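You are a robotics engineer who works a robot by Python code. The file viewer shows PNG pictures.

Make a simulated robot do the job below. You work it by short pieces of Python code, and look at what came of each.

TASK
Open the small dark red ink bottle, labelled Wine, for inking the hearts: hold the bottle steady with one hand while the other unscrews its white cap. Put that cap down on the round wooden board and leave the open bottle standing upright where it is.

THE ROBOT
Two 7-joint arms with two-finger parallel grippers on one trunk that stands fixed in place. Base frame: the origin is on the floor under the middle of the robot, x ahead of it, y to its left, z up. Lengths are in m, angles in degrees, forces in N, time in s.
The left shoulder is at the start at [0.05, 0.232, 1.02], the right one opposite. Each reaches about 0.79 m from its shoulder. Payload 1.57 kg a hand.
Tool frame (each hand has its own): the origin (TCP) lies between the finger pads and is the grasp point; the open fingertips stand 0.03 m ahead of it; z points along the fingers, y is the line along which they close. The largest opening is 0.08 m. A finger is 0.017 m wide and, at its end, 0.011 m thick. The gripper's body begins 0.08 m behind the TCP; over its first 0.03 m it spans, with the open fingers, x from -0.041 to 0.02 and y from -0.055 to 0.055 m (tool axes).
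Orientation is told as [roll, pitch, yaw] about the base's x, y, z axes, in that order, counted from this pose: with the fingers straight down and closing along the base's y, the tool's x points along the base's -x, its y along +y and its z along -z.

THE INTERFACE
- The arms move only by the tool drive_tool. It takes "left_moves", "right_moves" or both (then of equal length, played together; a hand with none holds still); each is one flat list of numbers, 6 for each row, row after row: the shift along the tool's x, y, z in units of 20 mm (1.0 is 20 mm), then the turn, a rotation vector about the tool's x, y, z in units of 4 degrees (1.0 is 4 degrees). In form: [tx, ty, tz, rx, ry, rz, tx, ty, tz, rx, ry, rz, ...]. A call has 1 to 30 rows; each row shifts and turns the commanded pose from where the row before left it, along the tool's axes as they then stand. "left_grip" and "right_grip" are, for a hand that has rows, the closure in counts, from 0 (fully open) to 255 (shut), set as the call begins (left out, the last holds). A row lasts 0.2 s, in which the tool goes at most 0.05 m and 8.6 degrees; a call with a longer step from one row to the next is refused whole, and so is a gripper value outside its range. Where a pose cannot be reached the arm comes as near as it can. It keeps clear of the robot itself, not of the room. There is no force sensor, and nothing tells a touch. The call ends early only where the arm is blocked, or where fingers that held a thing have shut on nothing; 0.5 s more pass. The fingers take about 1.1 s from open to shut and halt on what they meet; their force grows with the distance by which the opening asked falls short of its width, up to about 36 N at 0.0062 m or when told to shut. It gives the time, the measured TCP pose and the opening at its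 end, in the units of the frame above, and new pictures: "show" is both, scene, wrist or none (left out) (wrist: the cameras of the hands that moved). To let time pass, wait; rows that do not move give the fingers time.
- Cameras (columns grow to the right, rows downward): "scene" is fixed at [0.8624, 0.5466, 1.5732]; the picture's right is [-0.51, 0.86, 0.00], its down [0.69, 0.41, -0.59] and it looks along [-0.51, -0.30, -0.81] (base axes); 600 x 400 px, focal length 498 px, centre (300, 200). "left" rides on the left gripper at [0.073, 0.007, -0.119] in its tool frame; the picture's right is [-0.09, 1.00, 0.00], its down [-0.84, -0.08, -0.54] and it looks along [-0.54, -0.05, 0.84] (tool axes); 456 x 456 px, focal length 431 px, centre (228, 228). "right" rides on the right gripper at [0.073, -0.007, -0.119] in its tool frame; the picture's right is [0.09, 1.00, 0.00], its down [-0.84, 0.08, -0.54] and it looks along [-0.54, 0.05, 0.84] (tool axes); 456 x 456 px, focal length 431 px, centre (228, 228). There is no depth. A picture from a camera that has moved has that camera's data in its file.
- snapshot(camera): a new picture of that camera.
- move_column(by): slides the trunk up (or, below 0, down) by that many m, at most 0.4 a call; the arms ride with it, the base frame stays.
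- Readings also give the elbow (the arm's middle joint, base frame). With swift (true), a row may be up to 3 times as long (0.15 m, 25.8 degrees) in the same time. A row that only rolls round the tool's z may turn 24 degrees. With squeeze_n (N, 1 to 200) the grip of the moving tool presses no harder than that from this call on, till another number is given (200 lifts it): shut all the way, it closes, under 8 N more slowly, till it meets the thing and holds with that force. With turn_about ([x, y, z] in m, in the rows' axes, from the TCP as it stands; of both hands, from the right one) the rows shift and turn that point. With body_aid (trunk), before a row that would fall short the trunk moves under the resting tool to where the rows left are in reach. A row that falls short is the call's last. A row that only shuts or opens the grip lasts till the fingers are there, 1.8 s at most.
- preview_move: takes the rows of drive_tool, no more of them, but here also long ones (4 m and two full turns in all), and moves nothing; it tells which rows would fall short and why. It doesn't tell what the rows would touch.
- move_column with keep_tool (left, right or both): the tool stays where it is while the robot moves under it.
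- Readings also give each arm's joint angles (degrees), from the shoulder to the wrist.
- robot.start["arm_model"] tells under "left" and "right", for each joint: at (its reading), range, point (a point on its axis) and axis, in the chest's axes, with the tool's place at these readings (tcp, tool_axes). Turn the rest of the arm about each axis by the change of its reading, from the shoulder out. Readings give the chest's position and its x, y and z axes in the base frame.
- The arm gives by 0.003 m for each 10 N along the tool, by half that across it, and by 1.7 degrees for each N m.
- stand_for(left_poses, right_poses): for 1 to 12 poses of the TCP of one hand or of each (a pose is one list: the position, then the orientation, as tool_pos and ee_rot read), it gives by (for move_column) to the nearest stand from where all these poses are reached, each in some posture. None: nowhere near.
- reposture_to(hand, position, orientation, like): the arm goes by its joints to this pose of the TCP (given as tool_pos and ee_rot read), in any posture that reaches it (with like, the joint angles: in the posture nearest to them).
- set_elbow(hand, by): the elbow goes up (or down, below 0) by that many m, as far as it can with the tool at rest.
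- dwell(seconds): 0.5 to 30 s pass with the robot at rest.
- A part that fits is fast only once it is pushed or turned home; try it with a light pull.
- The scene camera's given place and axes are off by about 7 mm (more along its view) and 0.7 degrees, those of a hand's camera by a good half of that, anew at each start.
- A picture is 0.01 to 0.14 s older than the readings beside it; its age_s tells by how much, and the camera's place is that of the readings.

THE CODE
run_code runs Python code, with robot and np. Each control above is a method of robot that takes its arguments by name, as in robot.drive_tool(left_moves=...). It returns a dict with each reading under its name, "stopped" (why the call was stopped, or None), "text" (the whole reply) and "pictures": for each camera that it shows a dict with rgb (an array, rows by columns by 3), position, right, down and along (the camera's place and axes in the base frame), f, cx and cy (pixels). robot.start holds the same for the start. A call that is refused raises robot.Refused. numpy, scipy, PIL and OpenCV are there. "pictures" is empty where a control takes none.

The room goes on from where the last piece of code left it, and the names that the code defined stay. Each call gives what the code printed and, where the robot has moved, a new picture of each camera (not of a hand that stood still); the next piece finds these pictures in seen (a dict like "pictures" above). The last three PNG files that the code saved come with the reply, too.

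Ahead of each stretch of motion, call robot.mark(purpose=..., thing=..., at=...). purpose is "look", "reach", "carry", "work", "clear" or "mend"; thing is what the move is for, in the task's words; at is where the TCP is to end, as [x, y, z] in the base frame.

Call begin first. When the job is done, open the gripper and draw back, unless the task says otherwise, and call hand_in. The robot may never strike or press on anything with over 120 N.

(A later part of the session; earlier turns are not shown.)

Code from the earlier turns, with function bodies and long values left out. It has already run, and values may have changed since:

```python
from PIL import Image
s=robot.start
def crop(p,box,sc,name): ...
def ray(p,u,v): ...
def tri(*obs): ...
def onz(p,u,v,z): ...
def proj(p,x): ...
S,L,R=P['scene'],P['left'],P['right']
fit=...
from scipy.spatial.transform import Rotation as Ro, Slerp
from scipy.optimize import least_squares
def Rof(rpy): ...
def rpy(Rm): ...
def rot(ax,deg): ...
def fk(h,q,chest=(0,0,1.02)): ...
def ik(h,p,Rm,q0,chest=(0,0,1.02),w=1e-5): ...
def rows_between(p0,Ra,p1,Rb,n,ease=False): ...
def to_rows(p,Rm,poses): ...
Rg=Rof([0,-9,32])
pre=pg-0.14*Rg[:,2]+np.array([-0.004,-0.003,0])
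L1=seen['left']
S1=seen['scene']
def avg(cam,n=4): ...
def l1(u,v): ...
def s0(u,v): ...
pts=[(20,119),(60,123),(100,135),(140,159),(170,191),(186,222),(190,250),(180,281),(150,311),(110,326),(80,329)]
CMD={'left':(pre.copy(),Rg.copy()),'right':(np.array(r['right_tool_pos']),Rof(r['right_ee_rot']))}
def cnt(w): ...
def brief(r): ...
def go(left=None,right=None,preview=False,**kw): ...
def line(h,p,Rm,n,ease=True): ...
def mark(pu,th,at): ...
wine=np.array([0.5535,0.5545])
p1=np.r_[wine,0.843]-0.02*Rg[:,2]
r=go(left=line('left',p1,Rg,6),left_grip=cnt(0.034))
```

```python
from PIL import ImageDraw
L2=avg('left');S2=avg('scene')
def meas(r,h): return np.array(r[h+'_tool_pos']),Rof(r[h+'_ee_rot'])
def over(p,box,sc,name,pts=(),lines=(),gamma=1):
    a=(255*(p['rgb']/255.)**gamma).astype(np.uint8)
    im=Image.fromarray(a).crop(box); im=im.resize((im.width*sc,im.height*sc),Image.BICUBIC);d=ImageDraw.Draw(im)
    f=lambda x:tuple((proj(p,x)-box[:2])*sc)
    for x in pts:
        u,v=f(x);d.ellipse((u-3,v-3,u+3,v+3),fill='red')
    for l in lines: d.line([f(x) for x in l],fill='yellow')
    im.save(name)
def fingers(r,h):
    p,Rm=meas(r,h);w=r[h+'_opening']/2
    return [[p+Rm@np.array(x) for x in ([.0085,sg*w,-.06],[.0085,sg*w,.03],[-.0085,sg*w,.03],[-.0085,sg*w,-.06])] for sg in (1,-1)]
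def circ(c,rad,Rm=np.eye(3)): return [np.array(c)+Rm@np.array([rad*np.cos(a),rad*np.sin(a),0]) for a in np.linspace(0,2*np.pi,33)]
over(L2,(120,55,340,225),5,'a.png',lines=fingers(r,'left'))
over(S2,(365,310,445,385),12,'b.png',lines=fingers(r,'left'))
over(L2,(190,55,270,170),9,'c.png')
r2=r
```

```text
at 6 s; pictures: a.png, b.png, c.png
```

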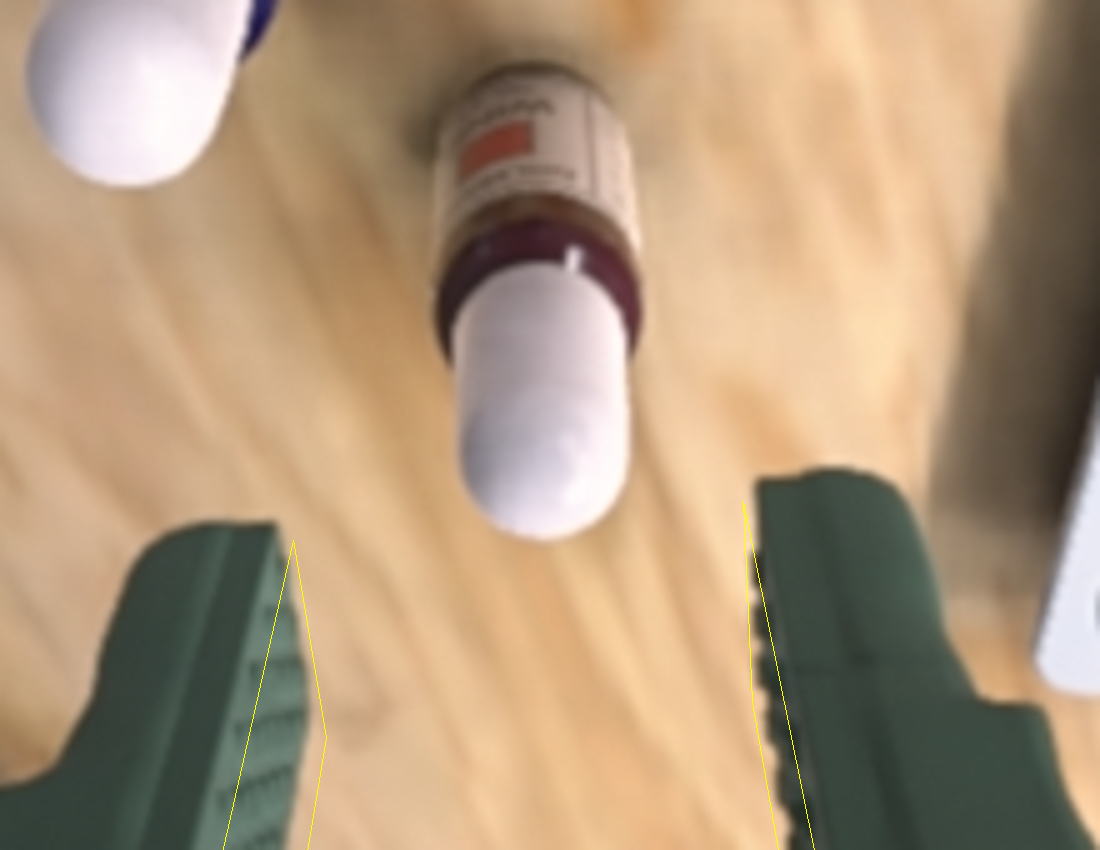

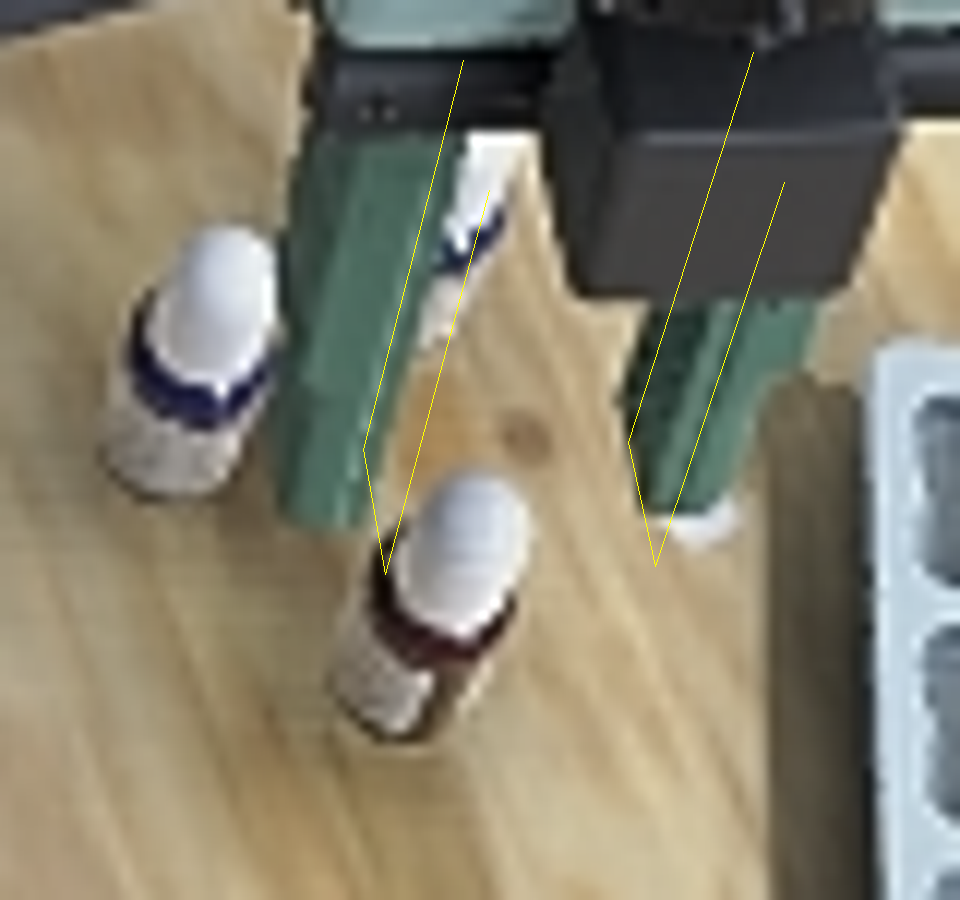

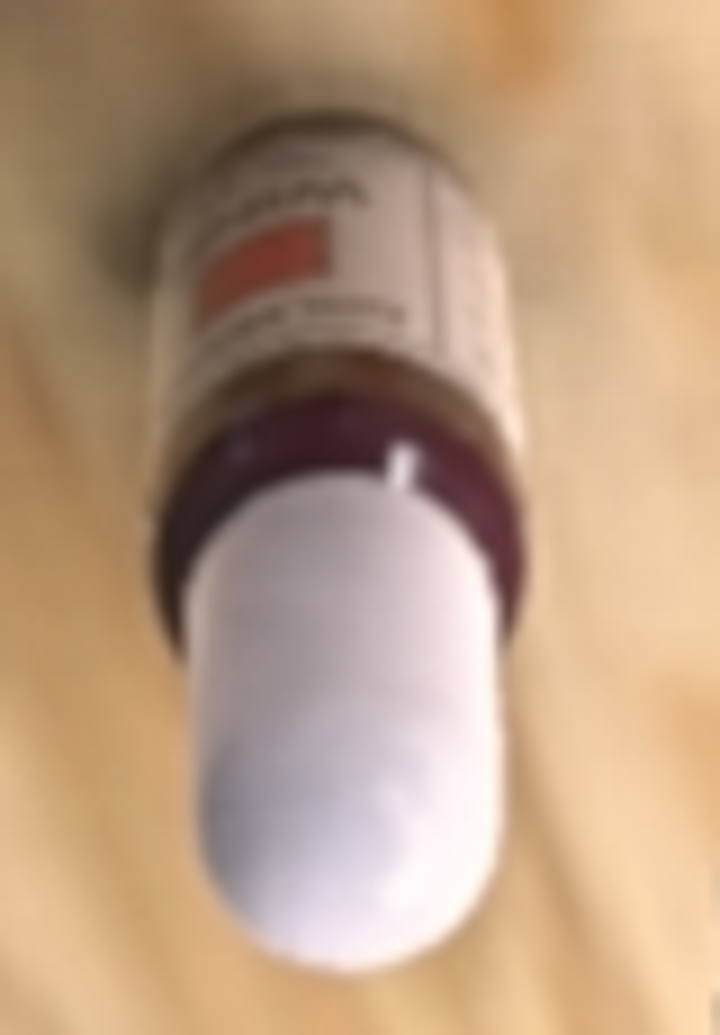

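```python
def corr(p,c):
    M=np.array([p['right'],p['down'],p['along']]).T
    M2=M@Ro.from_rotvec(c[3:]).as_matrix();q=dict(p)
    q['position']=np.array(p['position'])+M@c[:3];q['right'],q['down'],q['along']=M2.T;return q
cams=dict(S=(S,'s'),L=(L,'l'),L1=(L1,'l'),L2=(L2,'l'))
obs={'wine':dict(S=(365+470/12,310+528/12),L1=(155+540/7,730/7),L2=(190+350/9,55+822/9)),
'purple':dict(S=(365+225/12,310+282/12),L=(356.75,261.75),L1=(155+181/7,392/7),L2=(120+127/5,55+85/5)),
'drop':dict(S=(350+588/8,290+502/8),L1=(155+962/7,218/7),L2=(316.5,33.5)),
'knot':dict(S=(365+527/12,310+437/12),L1=(155+732/7,122/7)),
'mc':dict(S=(438.3,338.7),L=(425.75,190),L1=(332,5)),
'mc2':dict(L1=(304,146),L2=(328,193))}
pose1=(np.array([0.5257,0.5357,0.9643]),Rof([0.2,-8.9,32.0]));pose2=meas(r2,'left')
fobs=[('L2',pose2,.0337,1,-1,(120+277/5,55+523/5)),('L2',pose2,.0337,1,1,(120+757/5,55+480/5)),
('L1',pose1,.0796,1,-1,(114.5,165)),('L1',pose1,.0796,1,1,(335,144.5)),
('S',pose2,.0337,-1,-1,(365+358/12,310+528/12)),('S',pose2,.0337,-1,1,(365+645/12,310+513/12)),
('S',pose1,.0796,-1,-1,(360+158/6,220+522/6)),('S',pose1,.0796,-1,1,(360+513/6,220+507/6))]
def ba():
    names=list(obs)
    X0=np.array([tri(*[(cams[k][0],*uv) for k,uv in obs[n].items()])[0] for n in names])
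    def f(x):
        c={'s':x[:6],'l':x[6:12]};a,dl=x[12:14];X=x[14:].reshape(-1,3)
        C={k:corr(p,c[t]) for k,(p,t) in cams.items()}
        res=list(x[:3]/[.004,.004,.007])+list(x[3:6]/.007)+list(x[6:9]/[.002,.002,.004])+list(x[9:12]/.004)+[(a-.006)/.002,dl/.001]
        for n,xx in zip(names,X):
            for k,uv in obs[n].items(): res+=list((proj(C[k],xx)-uv)/0.7)
        for k,(p,Rm),w,sx,sy,uv in fobs: res+=list((proj(C[k],p+Rm@[sx*a,sy*(w/2+dl),.03])-uv)/0.8)
        return res
    o=least_squares(f,np.r_[np.zeros(12),.006,0,X0.ravel()]);x=o.x
    sd=np.sqrt(np.diag(np.linalg.inv(o.jac.T@o.jac)))
    print('cost',o.cost,'\nscene',x[:6],'\nleft',x[6:12],sd[6:12],'\ntip',x[12:14],sd[12:14])
    for i,n in enumerate(names): print(n,x[14+3*i:17+3*i],sd[14+3*i:17+3*i])
    return x
x=ba();cS,cL=x[:6],x[6:12]
w=x[14:17]
L2c=corr(L2,cL)
over(L2c,(190,55,270,170),9,'c.png',lines=[circ([w[0],w[1],z],rr) for z,rr in ((0.75,.01),(0.785,.01),(0.79,.008),(w[2],.0072))])
over(corr(S2,cS),(365,310,445,385),12,'b.png',lines=[circ([w[0],w[1],z],rr) for z,rr in ((0.75,.01),(0.785,.01),(0.79,.008),(w[2],.0072))])
```

```text
cost 24.06455367860687 
scene [ 0.0011  0.0019 -0.0028 -0.0043  0.0013  0.0009] 
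left [ 0.0011  0.0005  0.0024  0.0011 -0.0024  0.0015] [0.0004 0.0009 0.0011 0.0019 0.0019 0.0021] 
tip [0.0087 0.001 ] [0.0008 0.0003]
wine [0.5558 0.5568 0.8092] [0.0007 0.0005 0.002 ]
purple [0.5421 0.515  0.8075] [0.0007 0.0004 0.002 ]
drop [0.5128 0.5845 0.7477] [0.0006 0.0007 0.0027]
knot [0.5151 0.5591 0.748 ] [0.0007 0.0007 0.0029]
mc [0.4841 0.5952 0.7632] [0.0006 0.0007 0.0023]
mc2 [0.581  0.6361 0.7651] [0.0026 0.0029 0.0051]
at 6 s; pictures: c.png, b.png
```

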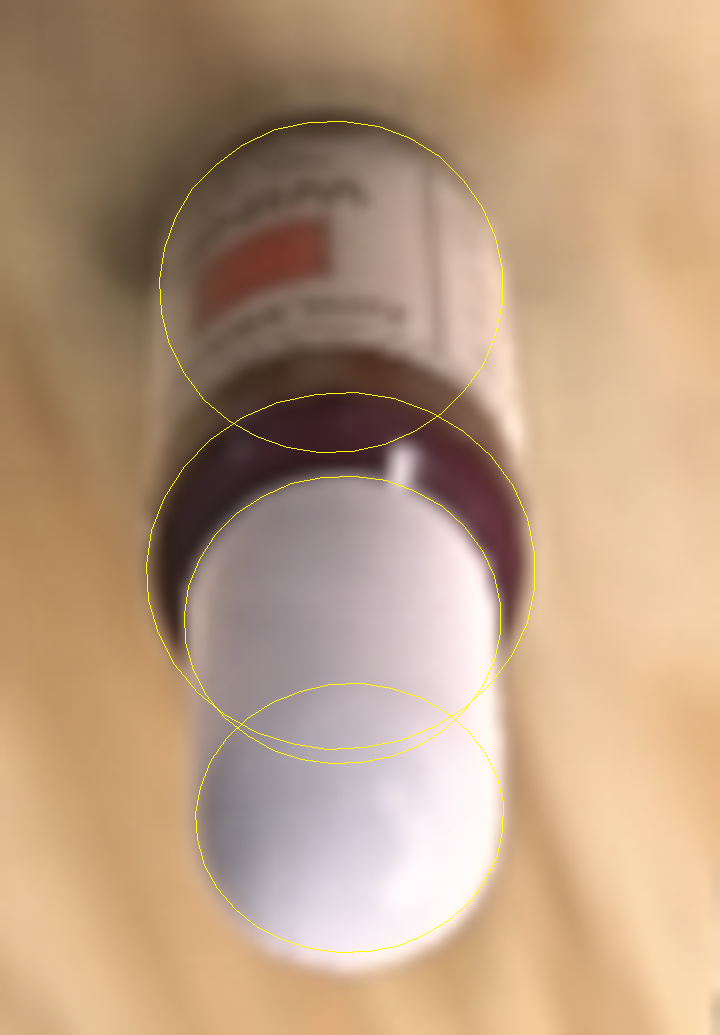

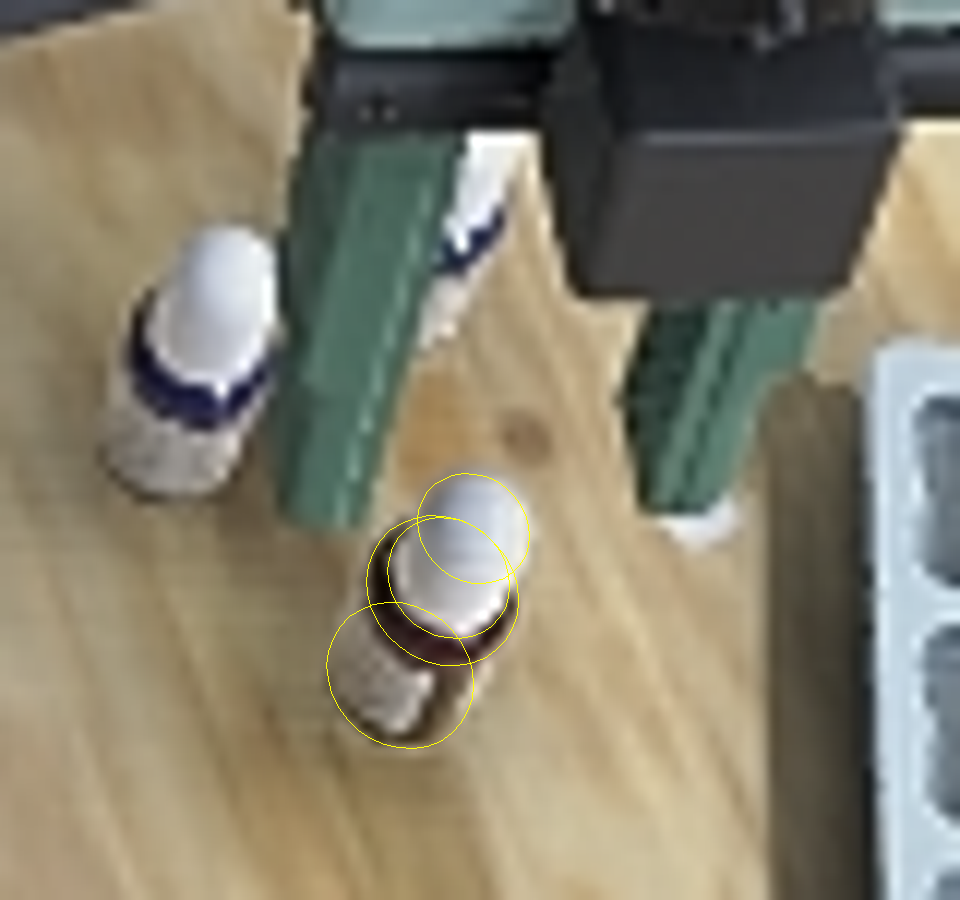

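```python
rr=robot.snapshot(camera='left');print(rr.get('left_tool_pos'),L2['position'],seen['left']['position'])
wine=np.array([0.5556,0.5566])
pg=np.r_[wine,0.800]-0.023*Rg[:,2]
mark('reach','white cap of the Wine ink bottle',pg)
r=go(left=line('left',pg+[-0.0005,0.0003,0],Rg,4))
L3=corr(avg('left'),cL);S3=corr(avg('scene'),cS)
bl=[circ([*wine,z],rr) for z,rr in ((0.749,.01),(0.784,.0098),(0.789,.008),(0.809,.0072))]
over(L3,(150,70,310,230),6,'a.png',lines=fingers(r,'left')+bl)
over(S3,(365,310,445,385),12,'b.png',lines=fingers(r,'left')+bl)
```

```text
None [0.4714 0.5099 0.9689] [0.4714 0.5099 0.9689]
t 7.2 stopped None chest [0.0007, -0.0006, 1.0211]
  left [0.5535, 0.5546, 0.8235] [0.1, -8.8, 32.0] 0.0337 [96.2, 49.3, -105.1, 34.5, 98.2, -79.1, 16.9] cmd [0.552  0.555  0.8227] [ 0. -9. 32.]
  right [0.4107, 0.0041, 1.097] [0.0, 0.0, 0.0] 0.0798 [121.6, 2.9, -78.4, 62.5, -65.8, 114.6, -111.7] cmd [0.4107 0.0039 1.097 ] [0. 0. 0.]
at 7 s; pictures: scene, left, a.png, b.png
```

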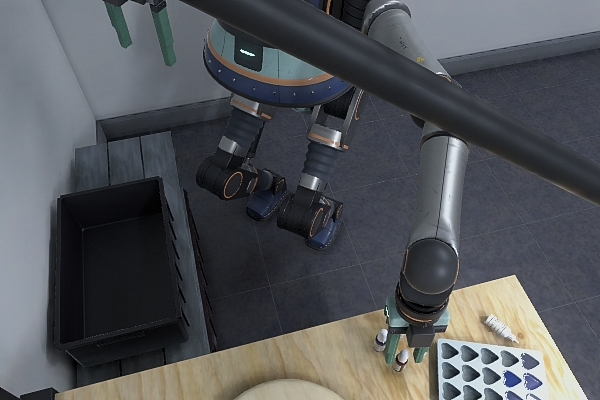

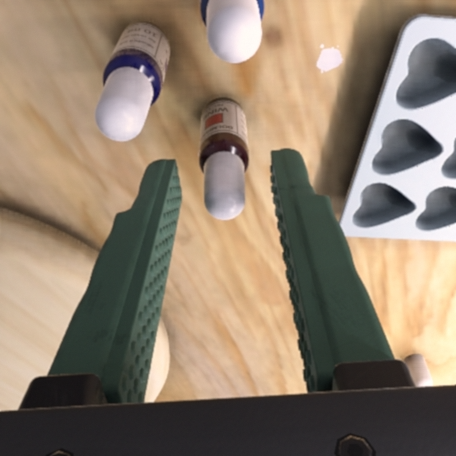

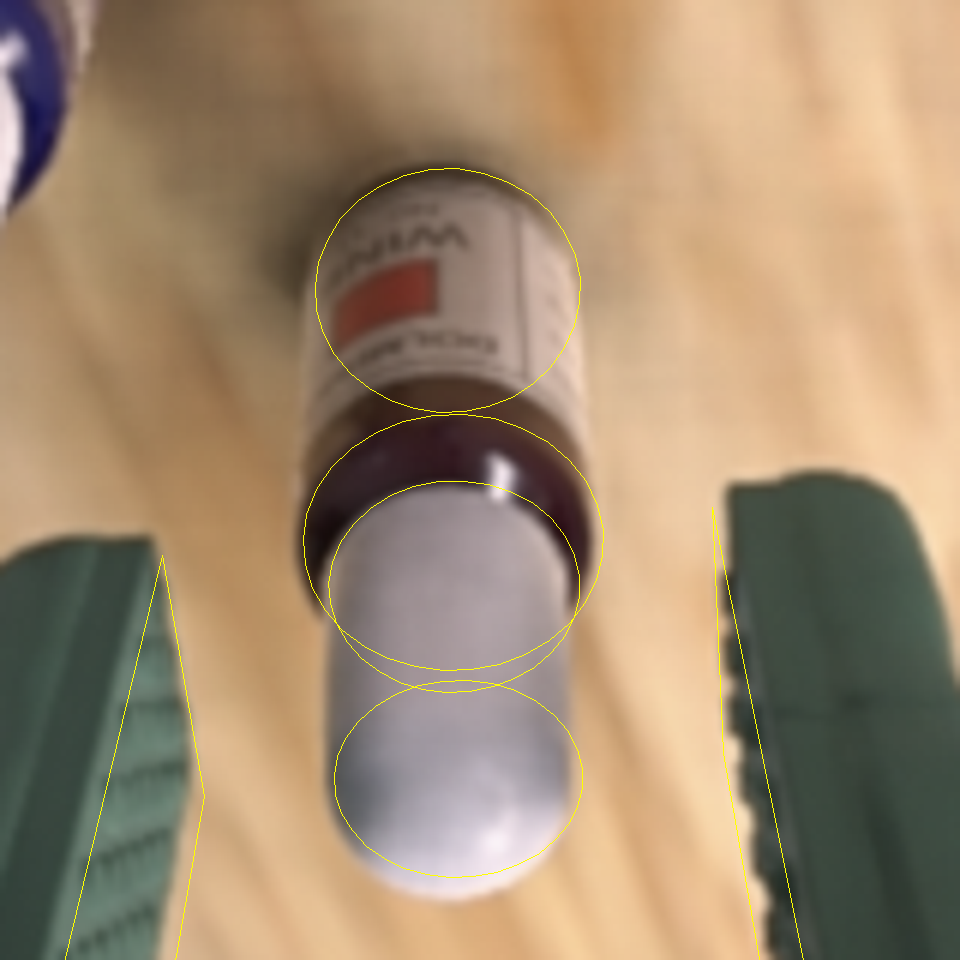

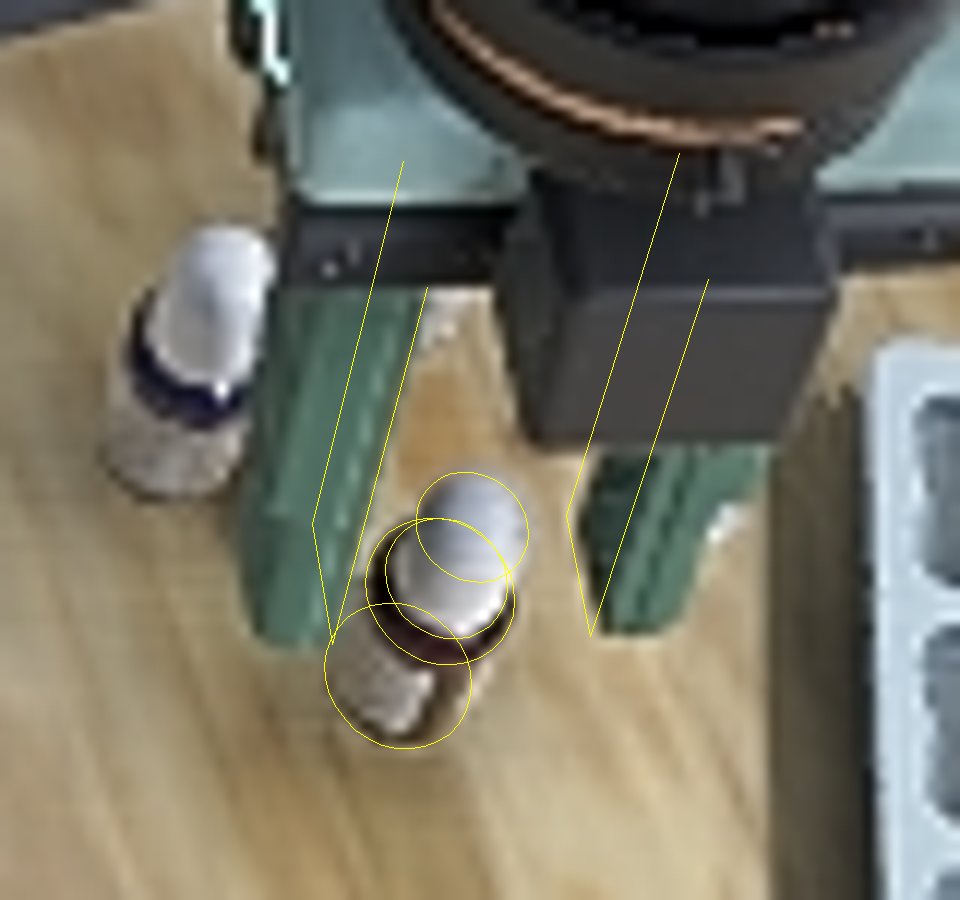

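```python
def Rside(phi,up=1):
    z=np.array([np.cos(np.radians(phi)),np.sin(np.radians(phi)),0]);xx=np.array([0,0,up*1.]);return np.array([xx,np.cross(z,xx),z]).T
def follow(h,q,poses,show=3):
    q=np.array(q,float)
    for i,(p,Rm) in enumerate(poses):
        q,e=ik(h,p,Rm,q)
        if (len(poses)-1-i)%show==0: print('  ',i,np.round(q),round(e,4),fk(h,q)[2][3])
    return q
for M,phi in (((0.40,0.20,0.80),60),((0.38,0.26,0.80),75)):
  for up in (1,-1):
    Rr=Rside(phi,up);pr=np.array(M)-0.018*Rr[:,2]
    print(M,phi,up,np.degrees(Ro.from_matrix(Rr@CMD['right'][1].T).magnitude()))
    ps=line('right',pr,Rr,20,False)
    follow('right',r['right_joint angles'],ps,5);go(right=ps,preview=True)
  ps=line('left',np.array(M)+[0,0,0.065],Rof([0,0,32]),6);follow('left',r['left_joint angles'],ps,6)
```

```text
(0.4, 0.2, 0.8) 60 1 138.59037789072914
   4 [107.  14. -76.  79. -61.  89. -84.] 0.0 [ 0.327  -0.2821  1.1087]
   9 [ 90.  24. -78.  99. -69.  54. -60.] 0.0 [ 0.3273 -0.3332  1.0235]
   14 [  65.   25.  -79.  110. -115.   24.  -16.] 0.0 [ 0.3019 -0.3367  0.9073]
   19 [  15.    3.  -56.  101. -161.   16.   -4.] 0.0 [ 0.1373 -0.2335  0.7381]
every row is in reach
(0.4, 0.2, 0.8) 60 -1 104.47751218592992
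   4 [ 114.   12.  -78.   96.  -83.   89. -105.] 0.0 [ 0.3152 -0.2749  1.1424]
   9 [ 104.   15.  -87.  117. -118.   69.  -94.] 0.0 [ 0.3309 -0.2908  1.0892]
   14 [  67.   15.  -83.  121. -164.   61. -109.] 0.0085 [ 0.3169 -0.2898  0.9079]
   19 [  22.    7.  -61.  101. -164.   15. -172.] 0.0101 [ 0.1677 -0.2531  0.7501]
right hand would fall short: row 15, 16, 17, 18, 19, 20 (row 15: joint 5 at its end (1 is at the shoulder); short by 0.009 m and 3.0 degrees; another posture of the arm reaches the last pose; with body_aid the robot looks for a place from which the rows are in reach)
   5 [ 108.   49. -102.  112.  102.  -88.   94.] 0.0 [0.2482 0.442  1.0816]
(0.38, 0.26, 0.8) 75 1 129.0065716046778
   4 [107.   9. -76.  74. -59.  93. -87.] 0.0 [ 0.3296 -0.2575  1.1111]
   9 [ 90.  15. -78.  89. -62.  61. -68.] 0.0 [ 0.3391 -0.2913  1.0238]
   14 [ 73.  16. -86.  97. -76.  23. -50.] 0.0 [ 0.3266 -0.2942  0.9376]
   19 [  34.    3.  -71.   89. -123.    8.  -23.] 0.0 [ 0.2216 -0.2274  0.7799]
every row is in reach
(0.38, 0.26, 0.8) 75 -1 111.75203816001061
   4 [ 113.   11.  -77.   94.  -82.   87. -107.] 0.0 [ 0.3184 -0.27    1.1368]
   9 [ 100.   14.  -85.  114. -116.   63. -101.] 0.0 [ 0.3359 -0.2825  1.0734]
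   14 [  77.   12.  -93.  114. -164.   44. -100.] 0.0 [ 0.3348 -0.2743  0.9549]
   19 [  40.    4.  -77.   89. -164.    4. -156.] 0.0 [ 0.2427 -0.235   0.7964]
every row is in reach
   5 [ 110.   61. -103.  117.  101.  -90.   87.] 0.0 [0.1995 0.4814 1.071 ]
at 7 s; pictures: scene
```

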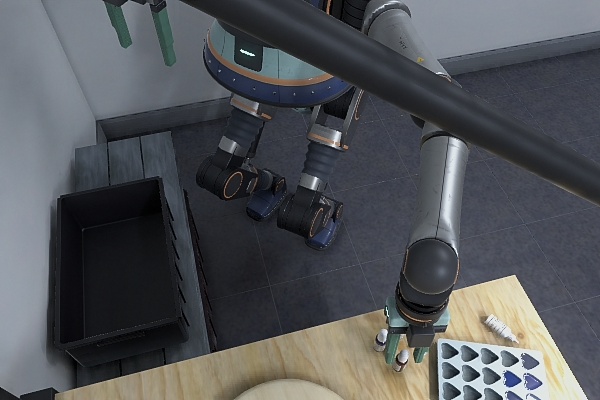

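```python
r=go(left=[CMD['left']],left_grip=255,squeeze_n=32)
rgrasp=r
L4=corr(avg('left'),cL)
over(L4,(150,70,310,230),6,'a.png',lines=fingers(r,'left')+bl)
if 0.010<r['left_opening']<0.018:
    M=np.array([0.42,0.26,0.80])
    mark('carry','Wine ink bottle',M+[0,0,0.065])
    r=go(left=line('left',CMD['left'][0]+[-0.009,-0.005,0.09],Rg,5))
    L5=corr(avg('left'),cL)
    over(L5,(150,70,310,230),6,'b.png',lines=fingers(r,'left'))
```

```text
t 8.4 stopped None chest [0.0006, -0.0007, 1.0211]
  left [0.5537, 0.5544, 0.824] [0.1, -8.8, 32.0] 0.0137 [96.2, 49.3, -105.1, 34.6, 98.2, -79.1, 16.9] cmd [0.552  0.555  0.8227] [ 0. -9. 32.]
  right [0.4106, 0.004, 1.097] [0.0, 0.0, 0.0] 0.0798 [121.6, 2.9, -78.4, 62.5, -65.8, 114.6, -111.7] cmd [0.4107 0.0039 1.097 ] [0. 0. 0.]
t 9.9 stopped None chest [0.0006, -0.0007, 1.0211]
  left [0.5423, 0.5508, 0.9145] [0.1, -8.8, 32.0] 0.0137 [106.7, 49.9, -102.9, 36.4, 93.6, -90.2, 17.7] cmd [0.543  0.55   0.9127] [ 0. -9. 32.]
  right [0.4106, 0.004, 1.097] [0.0, 0.0, 0.0] 0.0798 [121.6, 2.9, -78.4, 62.5, -65.8, 114.6, -111.7] cmd [0.4107 0.0039 1.097 ] [0. 0. 0.]
at 10 s; pictures: scene, left, a.png, b.png
```

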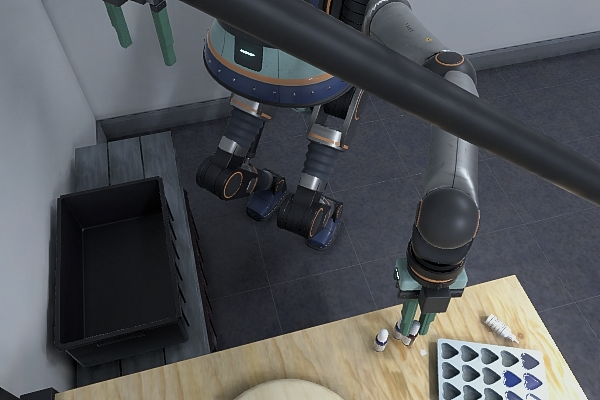

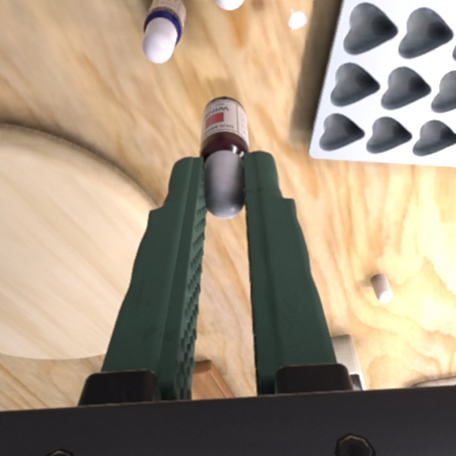

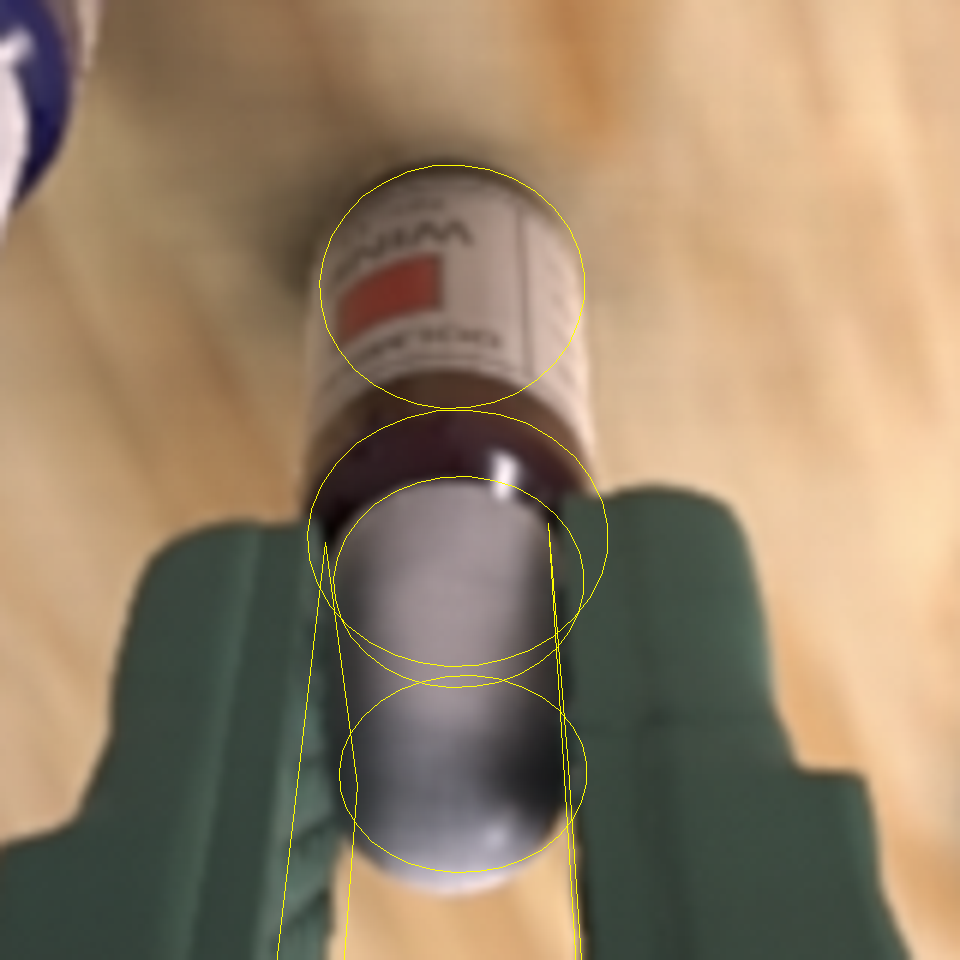

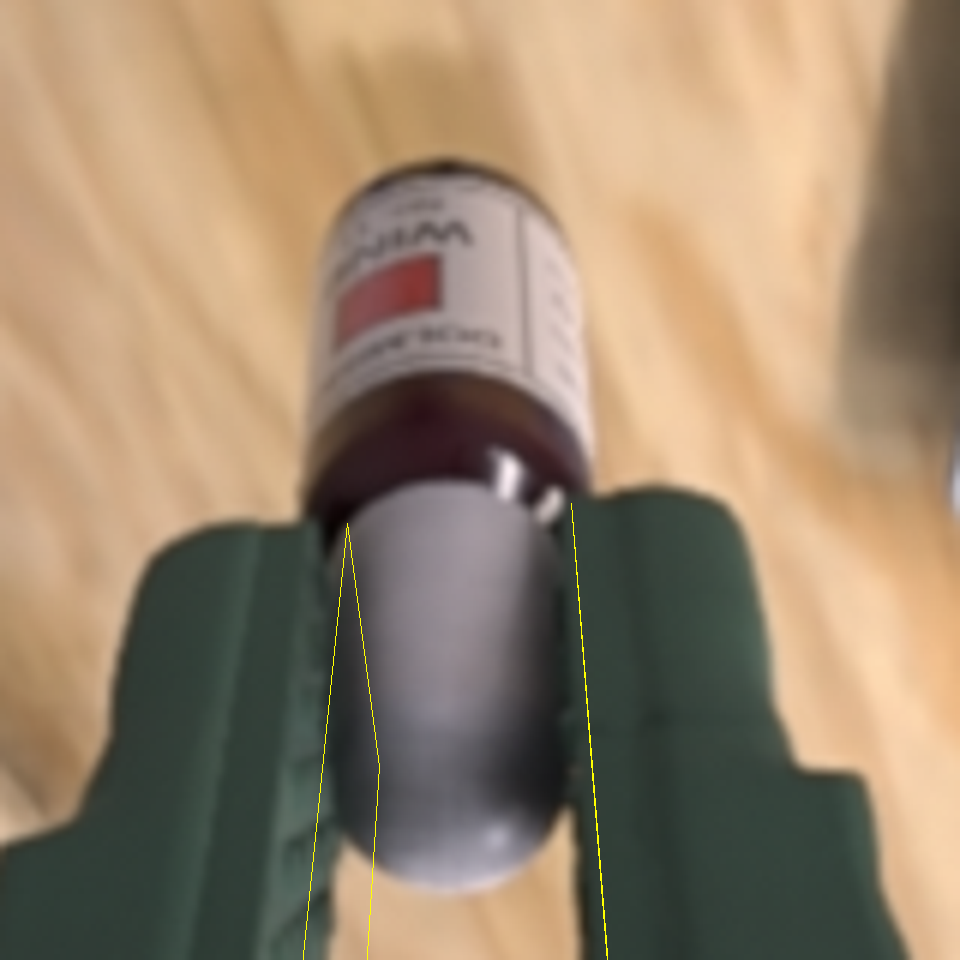

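```python
def camM(p): return np.array([p['right'],p['down'],p['along']]).T
pl,Rl=meas(s,'left');pr_,Rr_=meas(s,'right')
def orth(A): U,_,V=np.linalg.svd(A);return U@V
MOUNT={'left':(np.array([0.0733,0.0067,-0.1192]),orth(Rl.T@camM(L))),'right':(np.array([0.0733,-0.0067,-0.1192]),orth(Rr_.T@camM(R)))}
print(Rl.T@(L['position']-pl),Rr_.T@(R['position']-pr_))
for rr,pp in ((r2,L2),(r,seen['left'])):
    a,b=meas(rr,'left');print(b.T@(pp['position']-a))
def sm(t): t=np.clip(t,0,1);return 3*t*t-2*t**3
# bottle axis point (z=0.800 at pick-up) in the left tool frame
pgm,Rgm=meas(rgrasp,'left');ax_t=Rgm.T@(np.r_[wine,0.800]-pgm);print(ax_t);ax_t[1]=0
N=30;dpsi=-245
a0=CMD['left'][0]+Rg@ax_t;a1=np.r_[M[:2],0.791+0.051]
wts=np.minimum(1,np.minimum(np.arange(1,N+1)/1.5,(N-np.arange(N))/1.5));cum=np.cumsum(wts)/wts.sum()
PLp=[]
for i in range(N):
    Rm=rot([0,0,1],dpsi*cum[i])@Rg;t=(i+1)/N
    u=0.5*sm(t/0.9)+0.5*min(1,1-(1-min(1,t/0.9))**2)
    a=a0+(a1-a0)*u;a[2]=a0[2]+(a1[2]-a0[2])*sm((t-0.3)/0.65)
    PLp.append((a-Rm@ax_t,Rm))
Rr=Rside(90,1);prg=M-0.018*Rr[:,2];prp=prg-0.045*Rr[:,2]
sl=Slerp([0,1],Ro.from_matrix([CMD['right'][1],Rr]));b0=CMD['right'][0];PRp=[]
for i in range(N):
    t=(i+1)/N;b=b0+(prp-b0)*sm(t);b[2]=b0[2]+(prp[2]-b0[2])*sm(t/0.85)
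    PRp.append((b,sl(sm(t/0.88)).as_matrix()))
print(dpsi/wts.sum())
follow('left',r['left_joint angles'],PLp,5);follow('right',r['right_joint angles'],PRp,5)
go(left=PLp,right=PRp,preview=True)
```

```text
[ 0.0741  0.0062 -0.1207] [ 0.0743 -0.008  -0.1186]
[ 0.0736  0.0075 -0.1186]
[ 0.0731  0.0058 -0.1182]
[0.0009 0.0008 0.0241]
-8.352272727272728
   4 [ 109.   61. -101.   63.   96.  -91.   -6.] 0.0 [0.2025 0.48   1.0693]
   9 [109.  64. -98.  78. 101. -93. -35.] 0.0 [0.1878 0.4893 1.0647]
   14 [107.  63. -96.  88. 106. -95. -65.] 0.0 [0.1956 0.4854 1.062 ]
   19 [104.  58. -95.  94. 107. -97. -95.] 0.0 [0.2182 0.4714 1.0597]
   24 [ 101.   53.  -95.   97.  105.  -99. -128.] 0.0 [0.2415 0.4536 1.0571]
   29 [ 101.   50.  -94.  100.  100. -101. -163.] 0.0 [0.251  0.4451 1.0568]
   4 [ 116.    5.  -78.   64.  -62.  109. -104.] 0.0 [ 0.3125 -0.2363  1.1549]
   9 [102.  11. -76.  72. -57.  91. -89.] 0.0 [ 0.3358 -0.2699  1.0832]
   14 [ 80.  18. -76.  82. -55.  64. -80.] 0.0 [ 0.3333 -0.3032  0.9773]
   19 [ 58.  16. -73.  83. -51.  41. -82.] 0.0 [ 0.2976 -0.2973  0.8732]
   24 [ 44.  10. -67.  78. -48.  32. -89.] 0.0 [ 0.2608 -0.2632  0.8157]
   29 [ 44.   7. -67.  75. -48.  31. -90.] 0.0 [ 0.2607 -0.2498  0.8141]
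every row is in reach
at 10 s; pictures: scene
```

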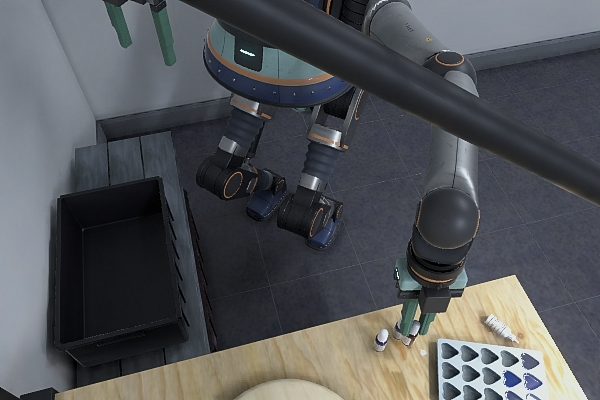

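```python
mark('carry','Wine ink bottle',PLp[-1][0])
r=go(left=PLp,right=PRp,right_grip=cnt(0.04))
L6=corr(avg('left'),cL);R6=avg('right');S6=corr(avg('scene'),cS)
def bottle(c,zb,cap=True): return [circ([c[0],c[1],zb+z],rr) for z,rr in ((0,.01),(0.035,.0098),(0.040,.008),(0.060,.0072))[:4 if cap else 2]]
def fingersC(r,h):
    p,Rm=CMD[h];w=r[h+'_opening']/2+0.001
    return [[p+Rm@np.array(x) for x in ([.0085,sg*w,-.06],[.0085,sg*w,.03],[-.0085,sg*w,.03],[-.0085,sg*w,-.06])] for sg in (1,-1)]
over(R6,(120,60,340,280),5,'a.png',lines=fingersC(r,'left')+fingersC(r,'right')+bottle(M,0.791))
over(S6,(235,170,335,250),10,'b.png',lines=fingersC(r,'left')+fingersC(r,'right')+bottle(M,0.791))
over(L6,(150,70,310,230),6,'c.png',lines=fingersC(r,'left')+bottle(M,0.791))
```

```text
t 16.2 stopped None chest [0.0005, -0.0003, 1.0218]
  left [0.4221, 0.258, 0.8663] [-0.1, -8.9, 146.9] 0.0137 [103.0, 49.8, -97.2, 99.9, 101.2, -99.9, -163.2] cmd [0.4224 0.2584 0.866 ] [  0.  -9. 147.]
code10:17: UserWarning: Gimbal lock detected. Setting third angle to zero since it is not possible to uniquely determine all angles.
  brief(r)
  right [0.4197, 0.196, 0.7993] [156.6, 89.8, 66.9] 0.0399 [46.4, 8.0, -70.9, 75.1, -40.5, 29.9, -94.3] cmd [0.42  0.197 0.8  ] [90. 90.  0.]
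at 16 s; pictures: scene, right, left, a.png, b.png, c.png
```

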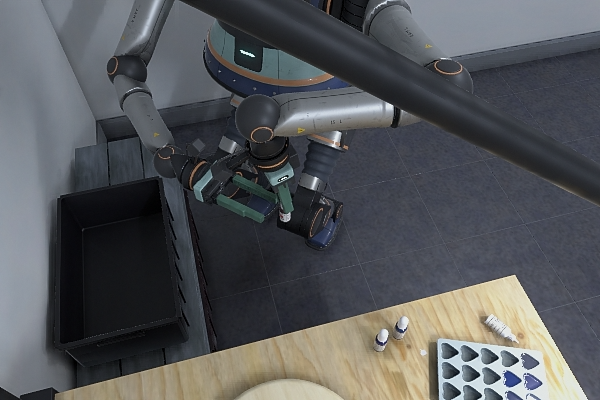

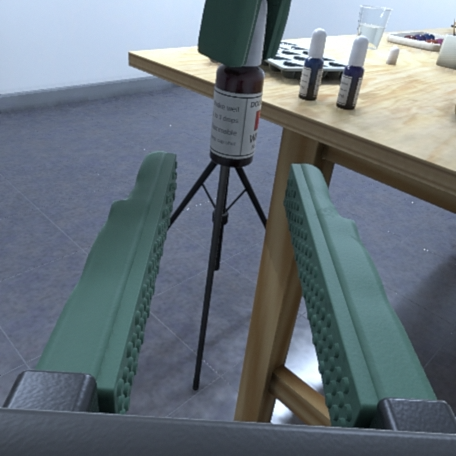

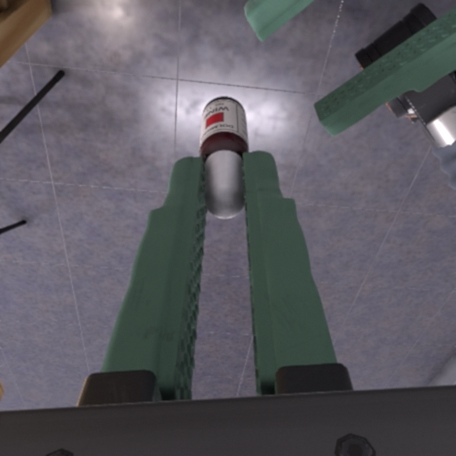

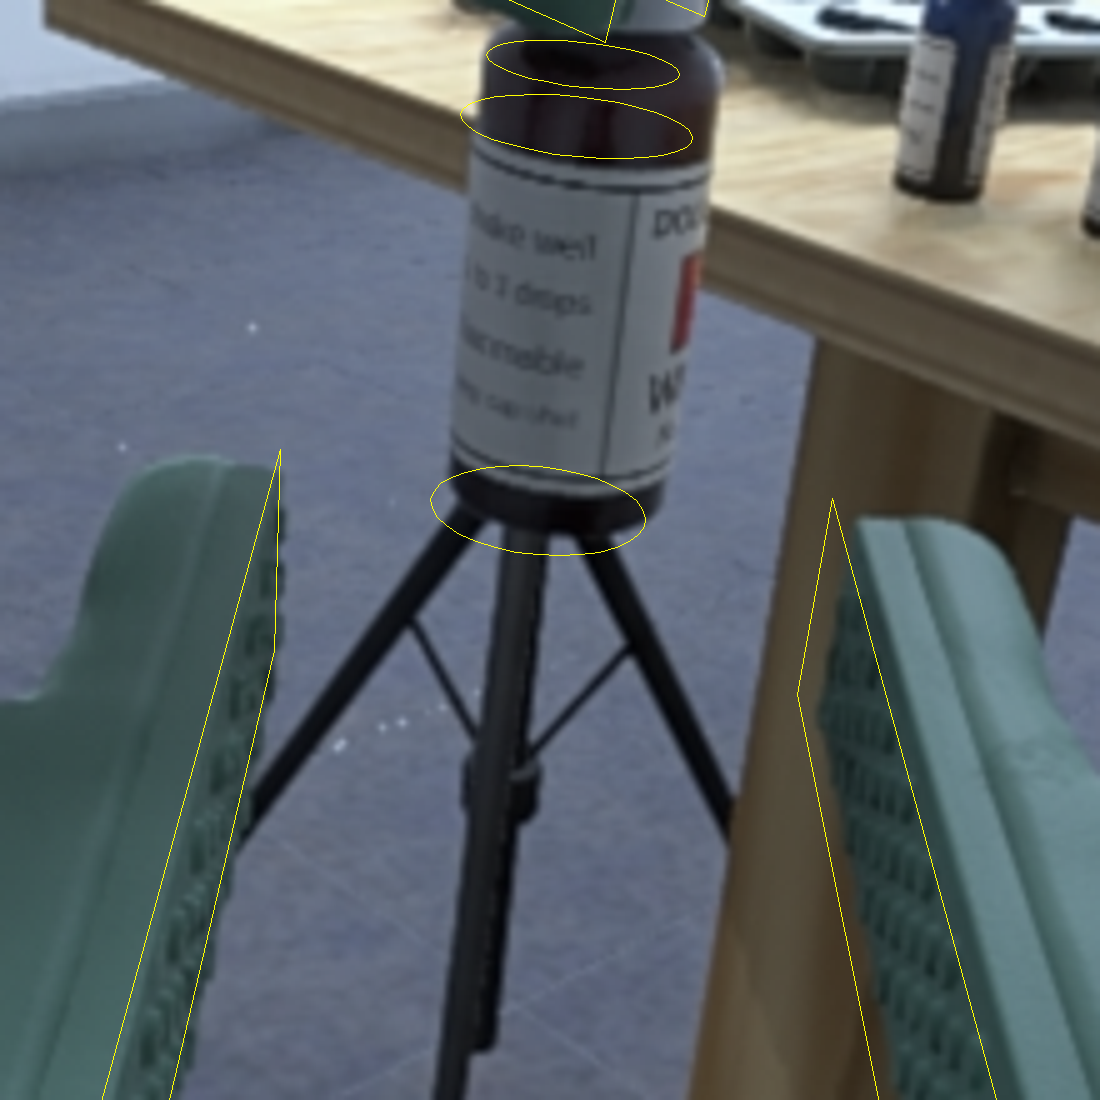

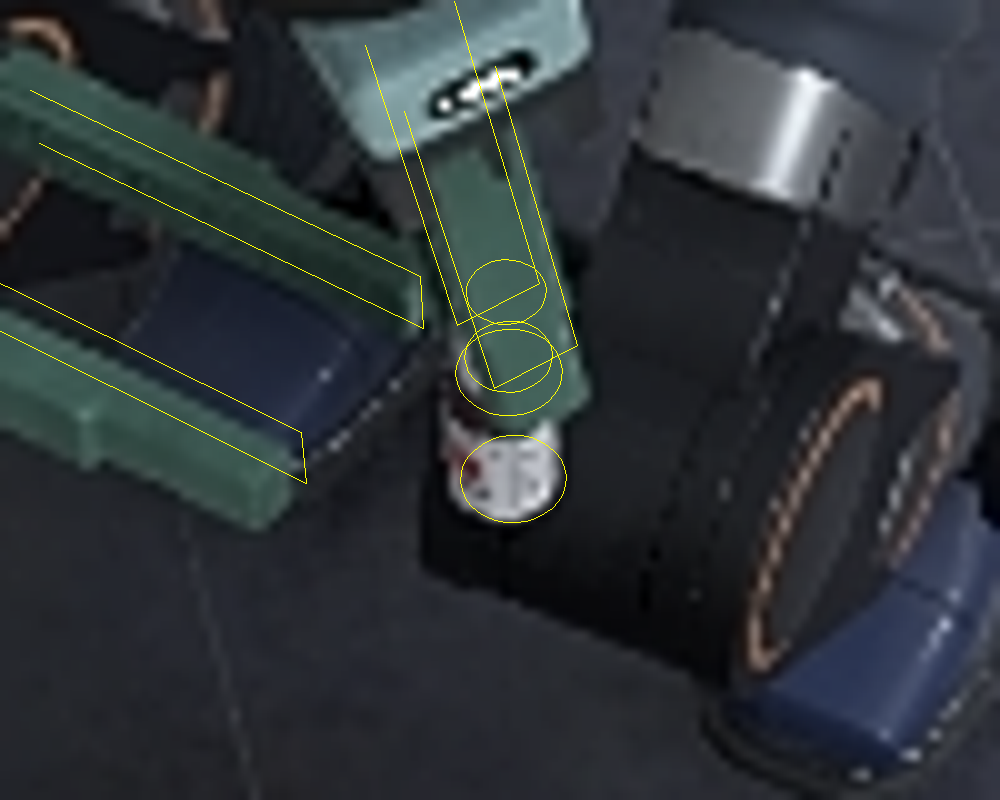

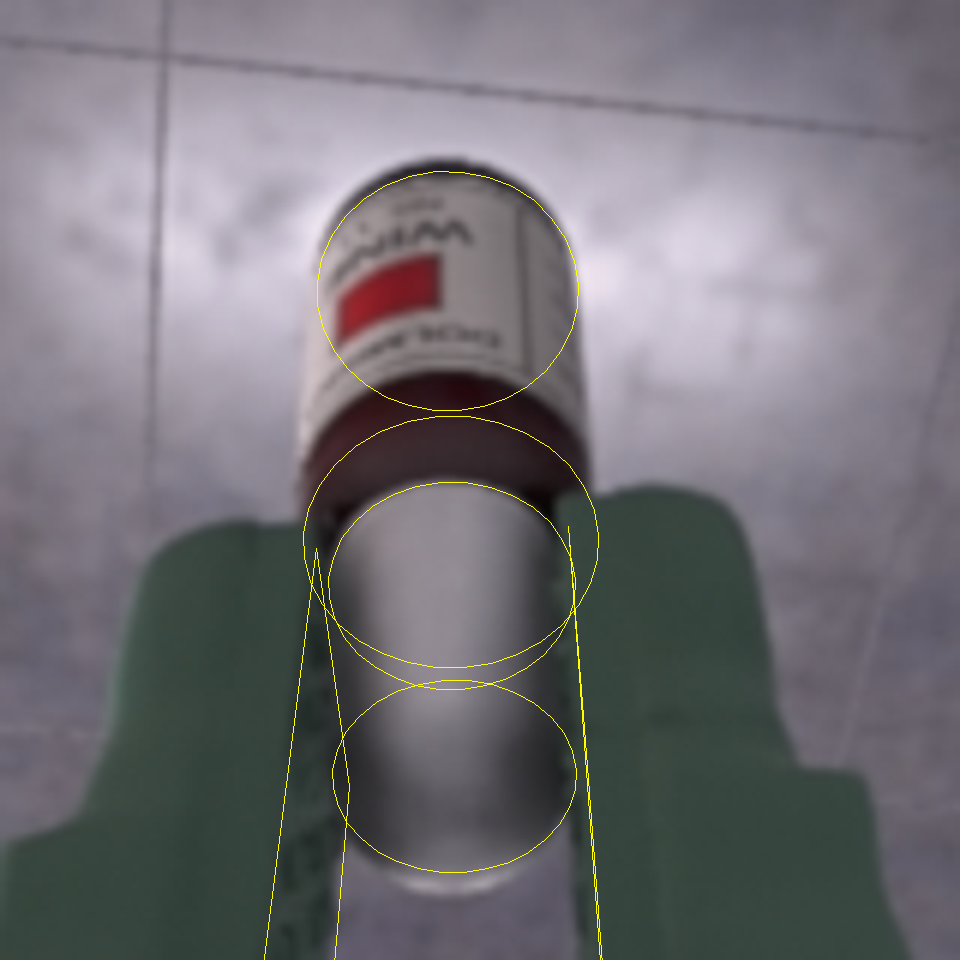

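```python
import warnings;warnings.filterwarnings('ignore')
prg=np.array([0.4205,0.26-0.016,0.802])
mark('reach','Wine ink bottle',prg)
r=go(right=line('right',prg,Rr,4))
L7=corr(avg('left'),cL);R7=avg('right');S7=corr(avg('scene'),cS)
def bottle(c,zb,cap=True): return [circ([c[0],c[1],zb+z],rr) for z,rr in ((0,.01),(0.039,.01),(0.043,.008),(0.062,.0072))[:4 if cap else 2]]
over(R7,(130,10,340,240),5,'a.png',lines=fingersC(r,'left')+fingersC(r,'right')+bottle(M,0.792))
over(S7,(235,170,335,250),10,'b.png',lines=fingersC(r,'left')+fingersC(r,'right')+bottle(M,0.792))
over(L7,(130,20,330,230),5,'c.png',lines=fingersC(r,'right')+fingersC(r,'left')+bottle(M,0.792))
```

```text
t 17.5 stopped None chest [0.0005, -0.0004, 1.0218]
  left [0.422, 0.2583, 0.8662] [0.0, -9.2, 147.1] 0.0137 [102.9, 49.9, -97.2, 99.8, 101.2, -100.0, -163.1] cmd [0.4224 0.2584 0.866 ] [  0.  -9. 147.]
  right [0.4194, 0.2444, 0.802] [159.5, 89.8, 69.7] 0.0399 [47.6, -0.9, -71.1, 66.6, -41.4, 29.3, -95.2] cmd [0.4205 0.244  0.802 ] [90. 90.  0.]
at 17 s; pictures: scene, right, a.png, b.png, c.png
```

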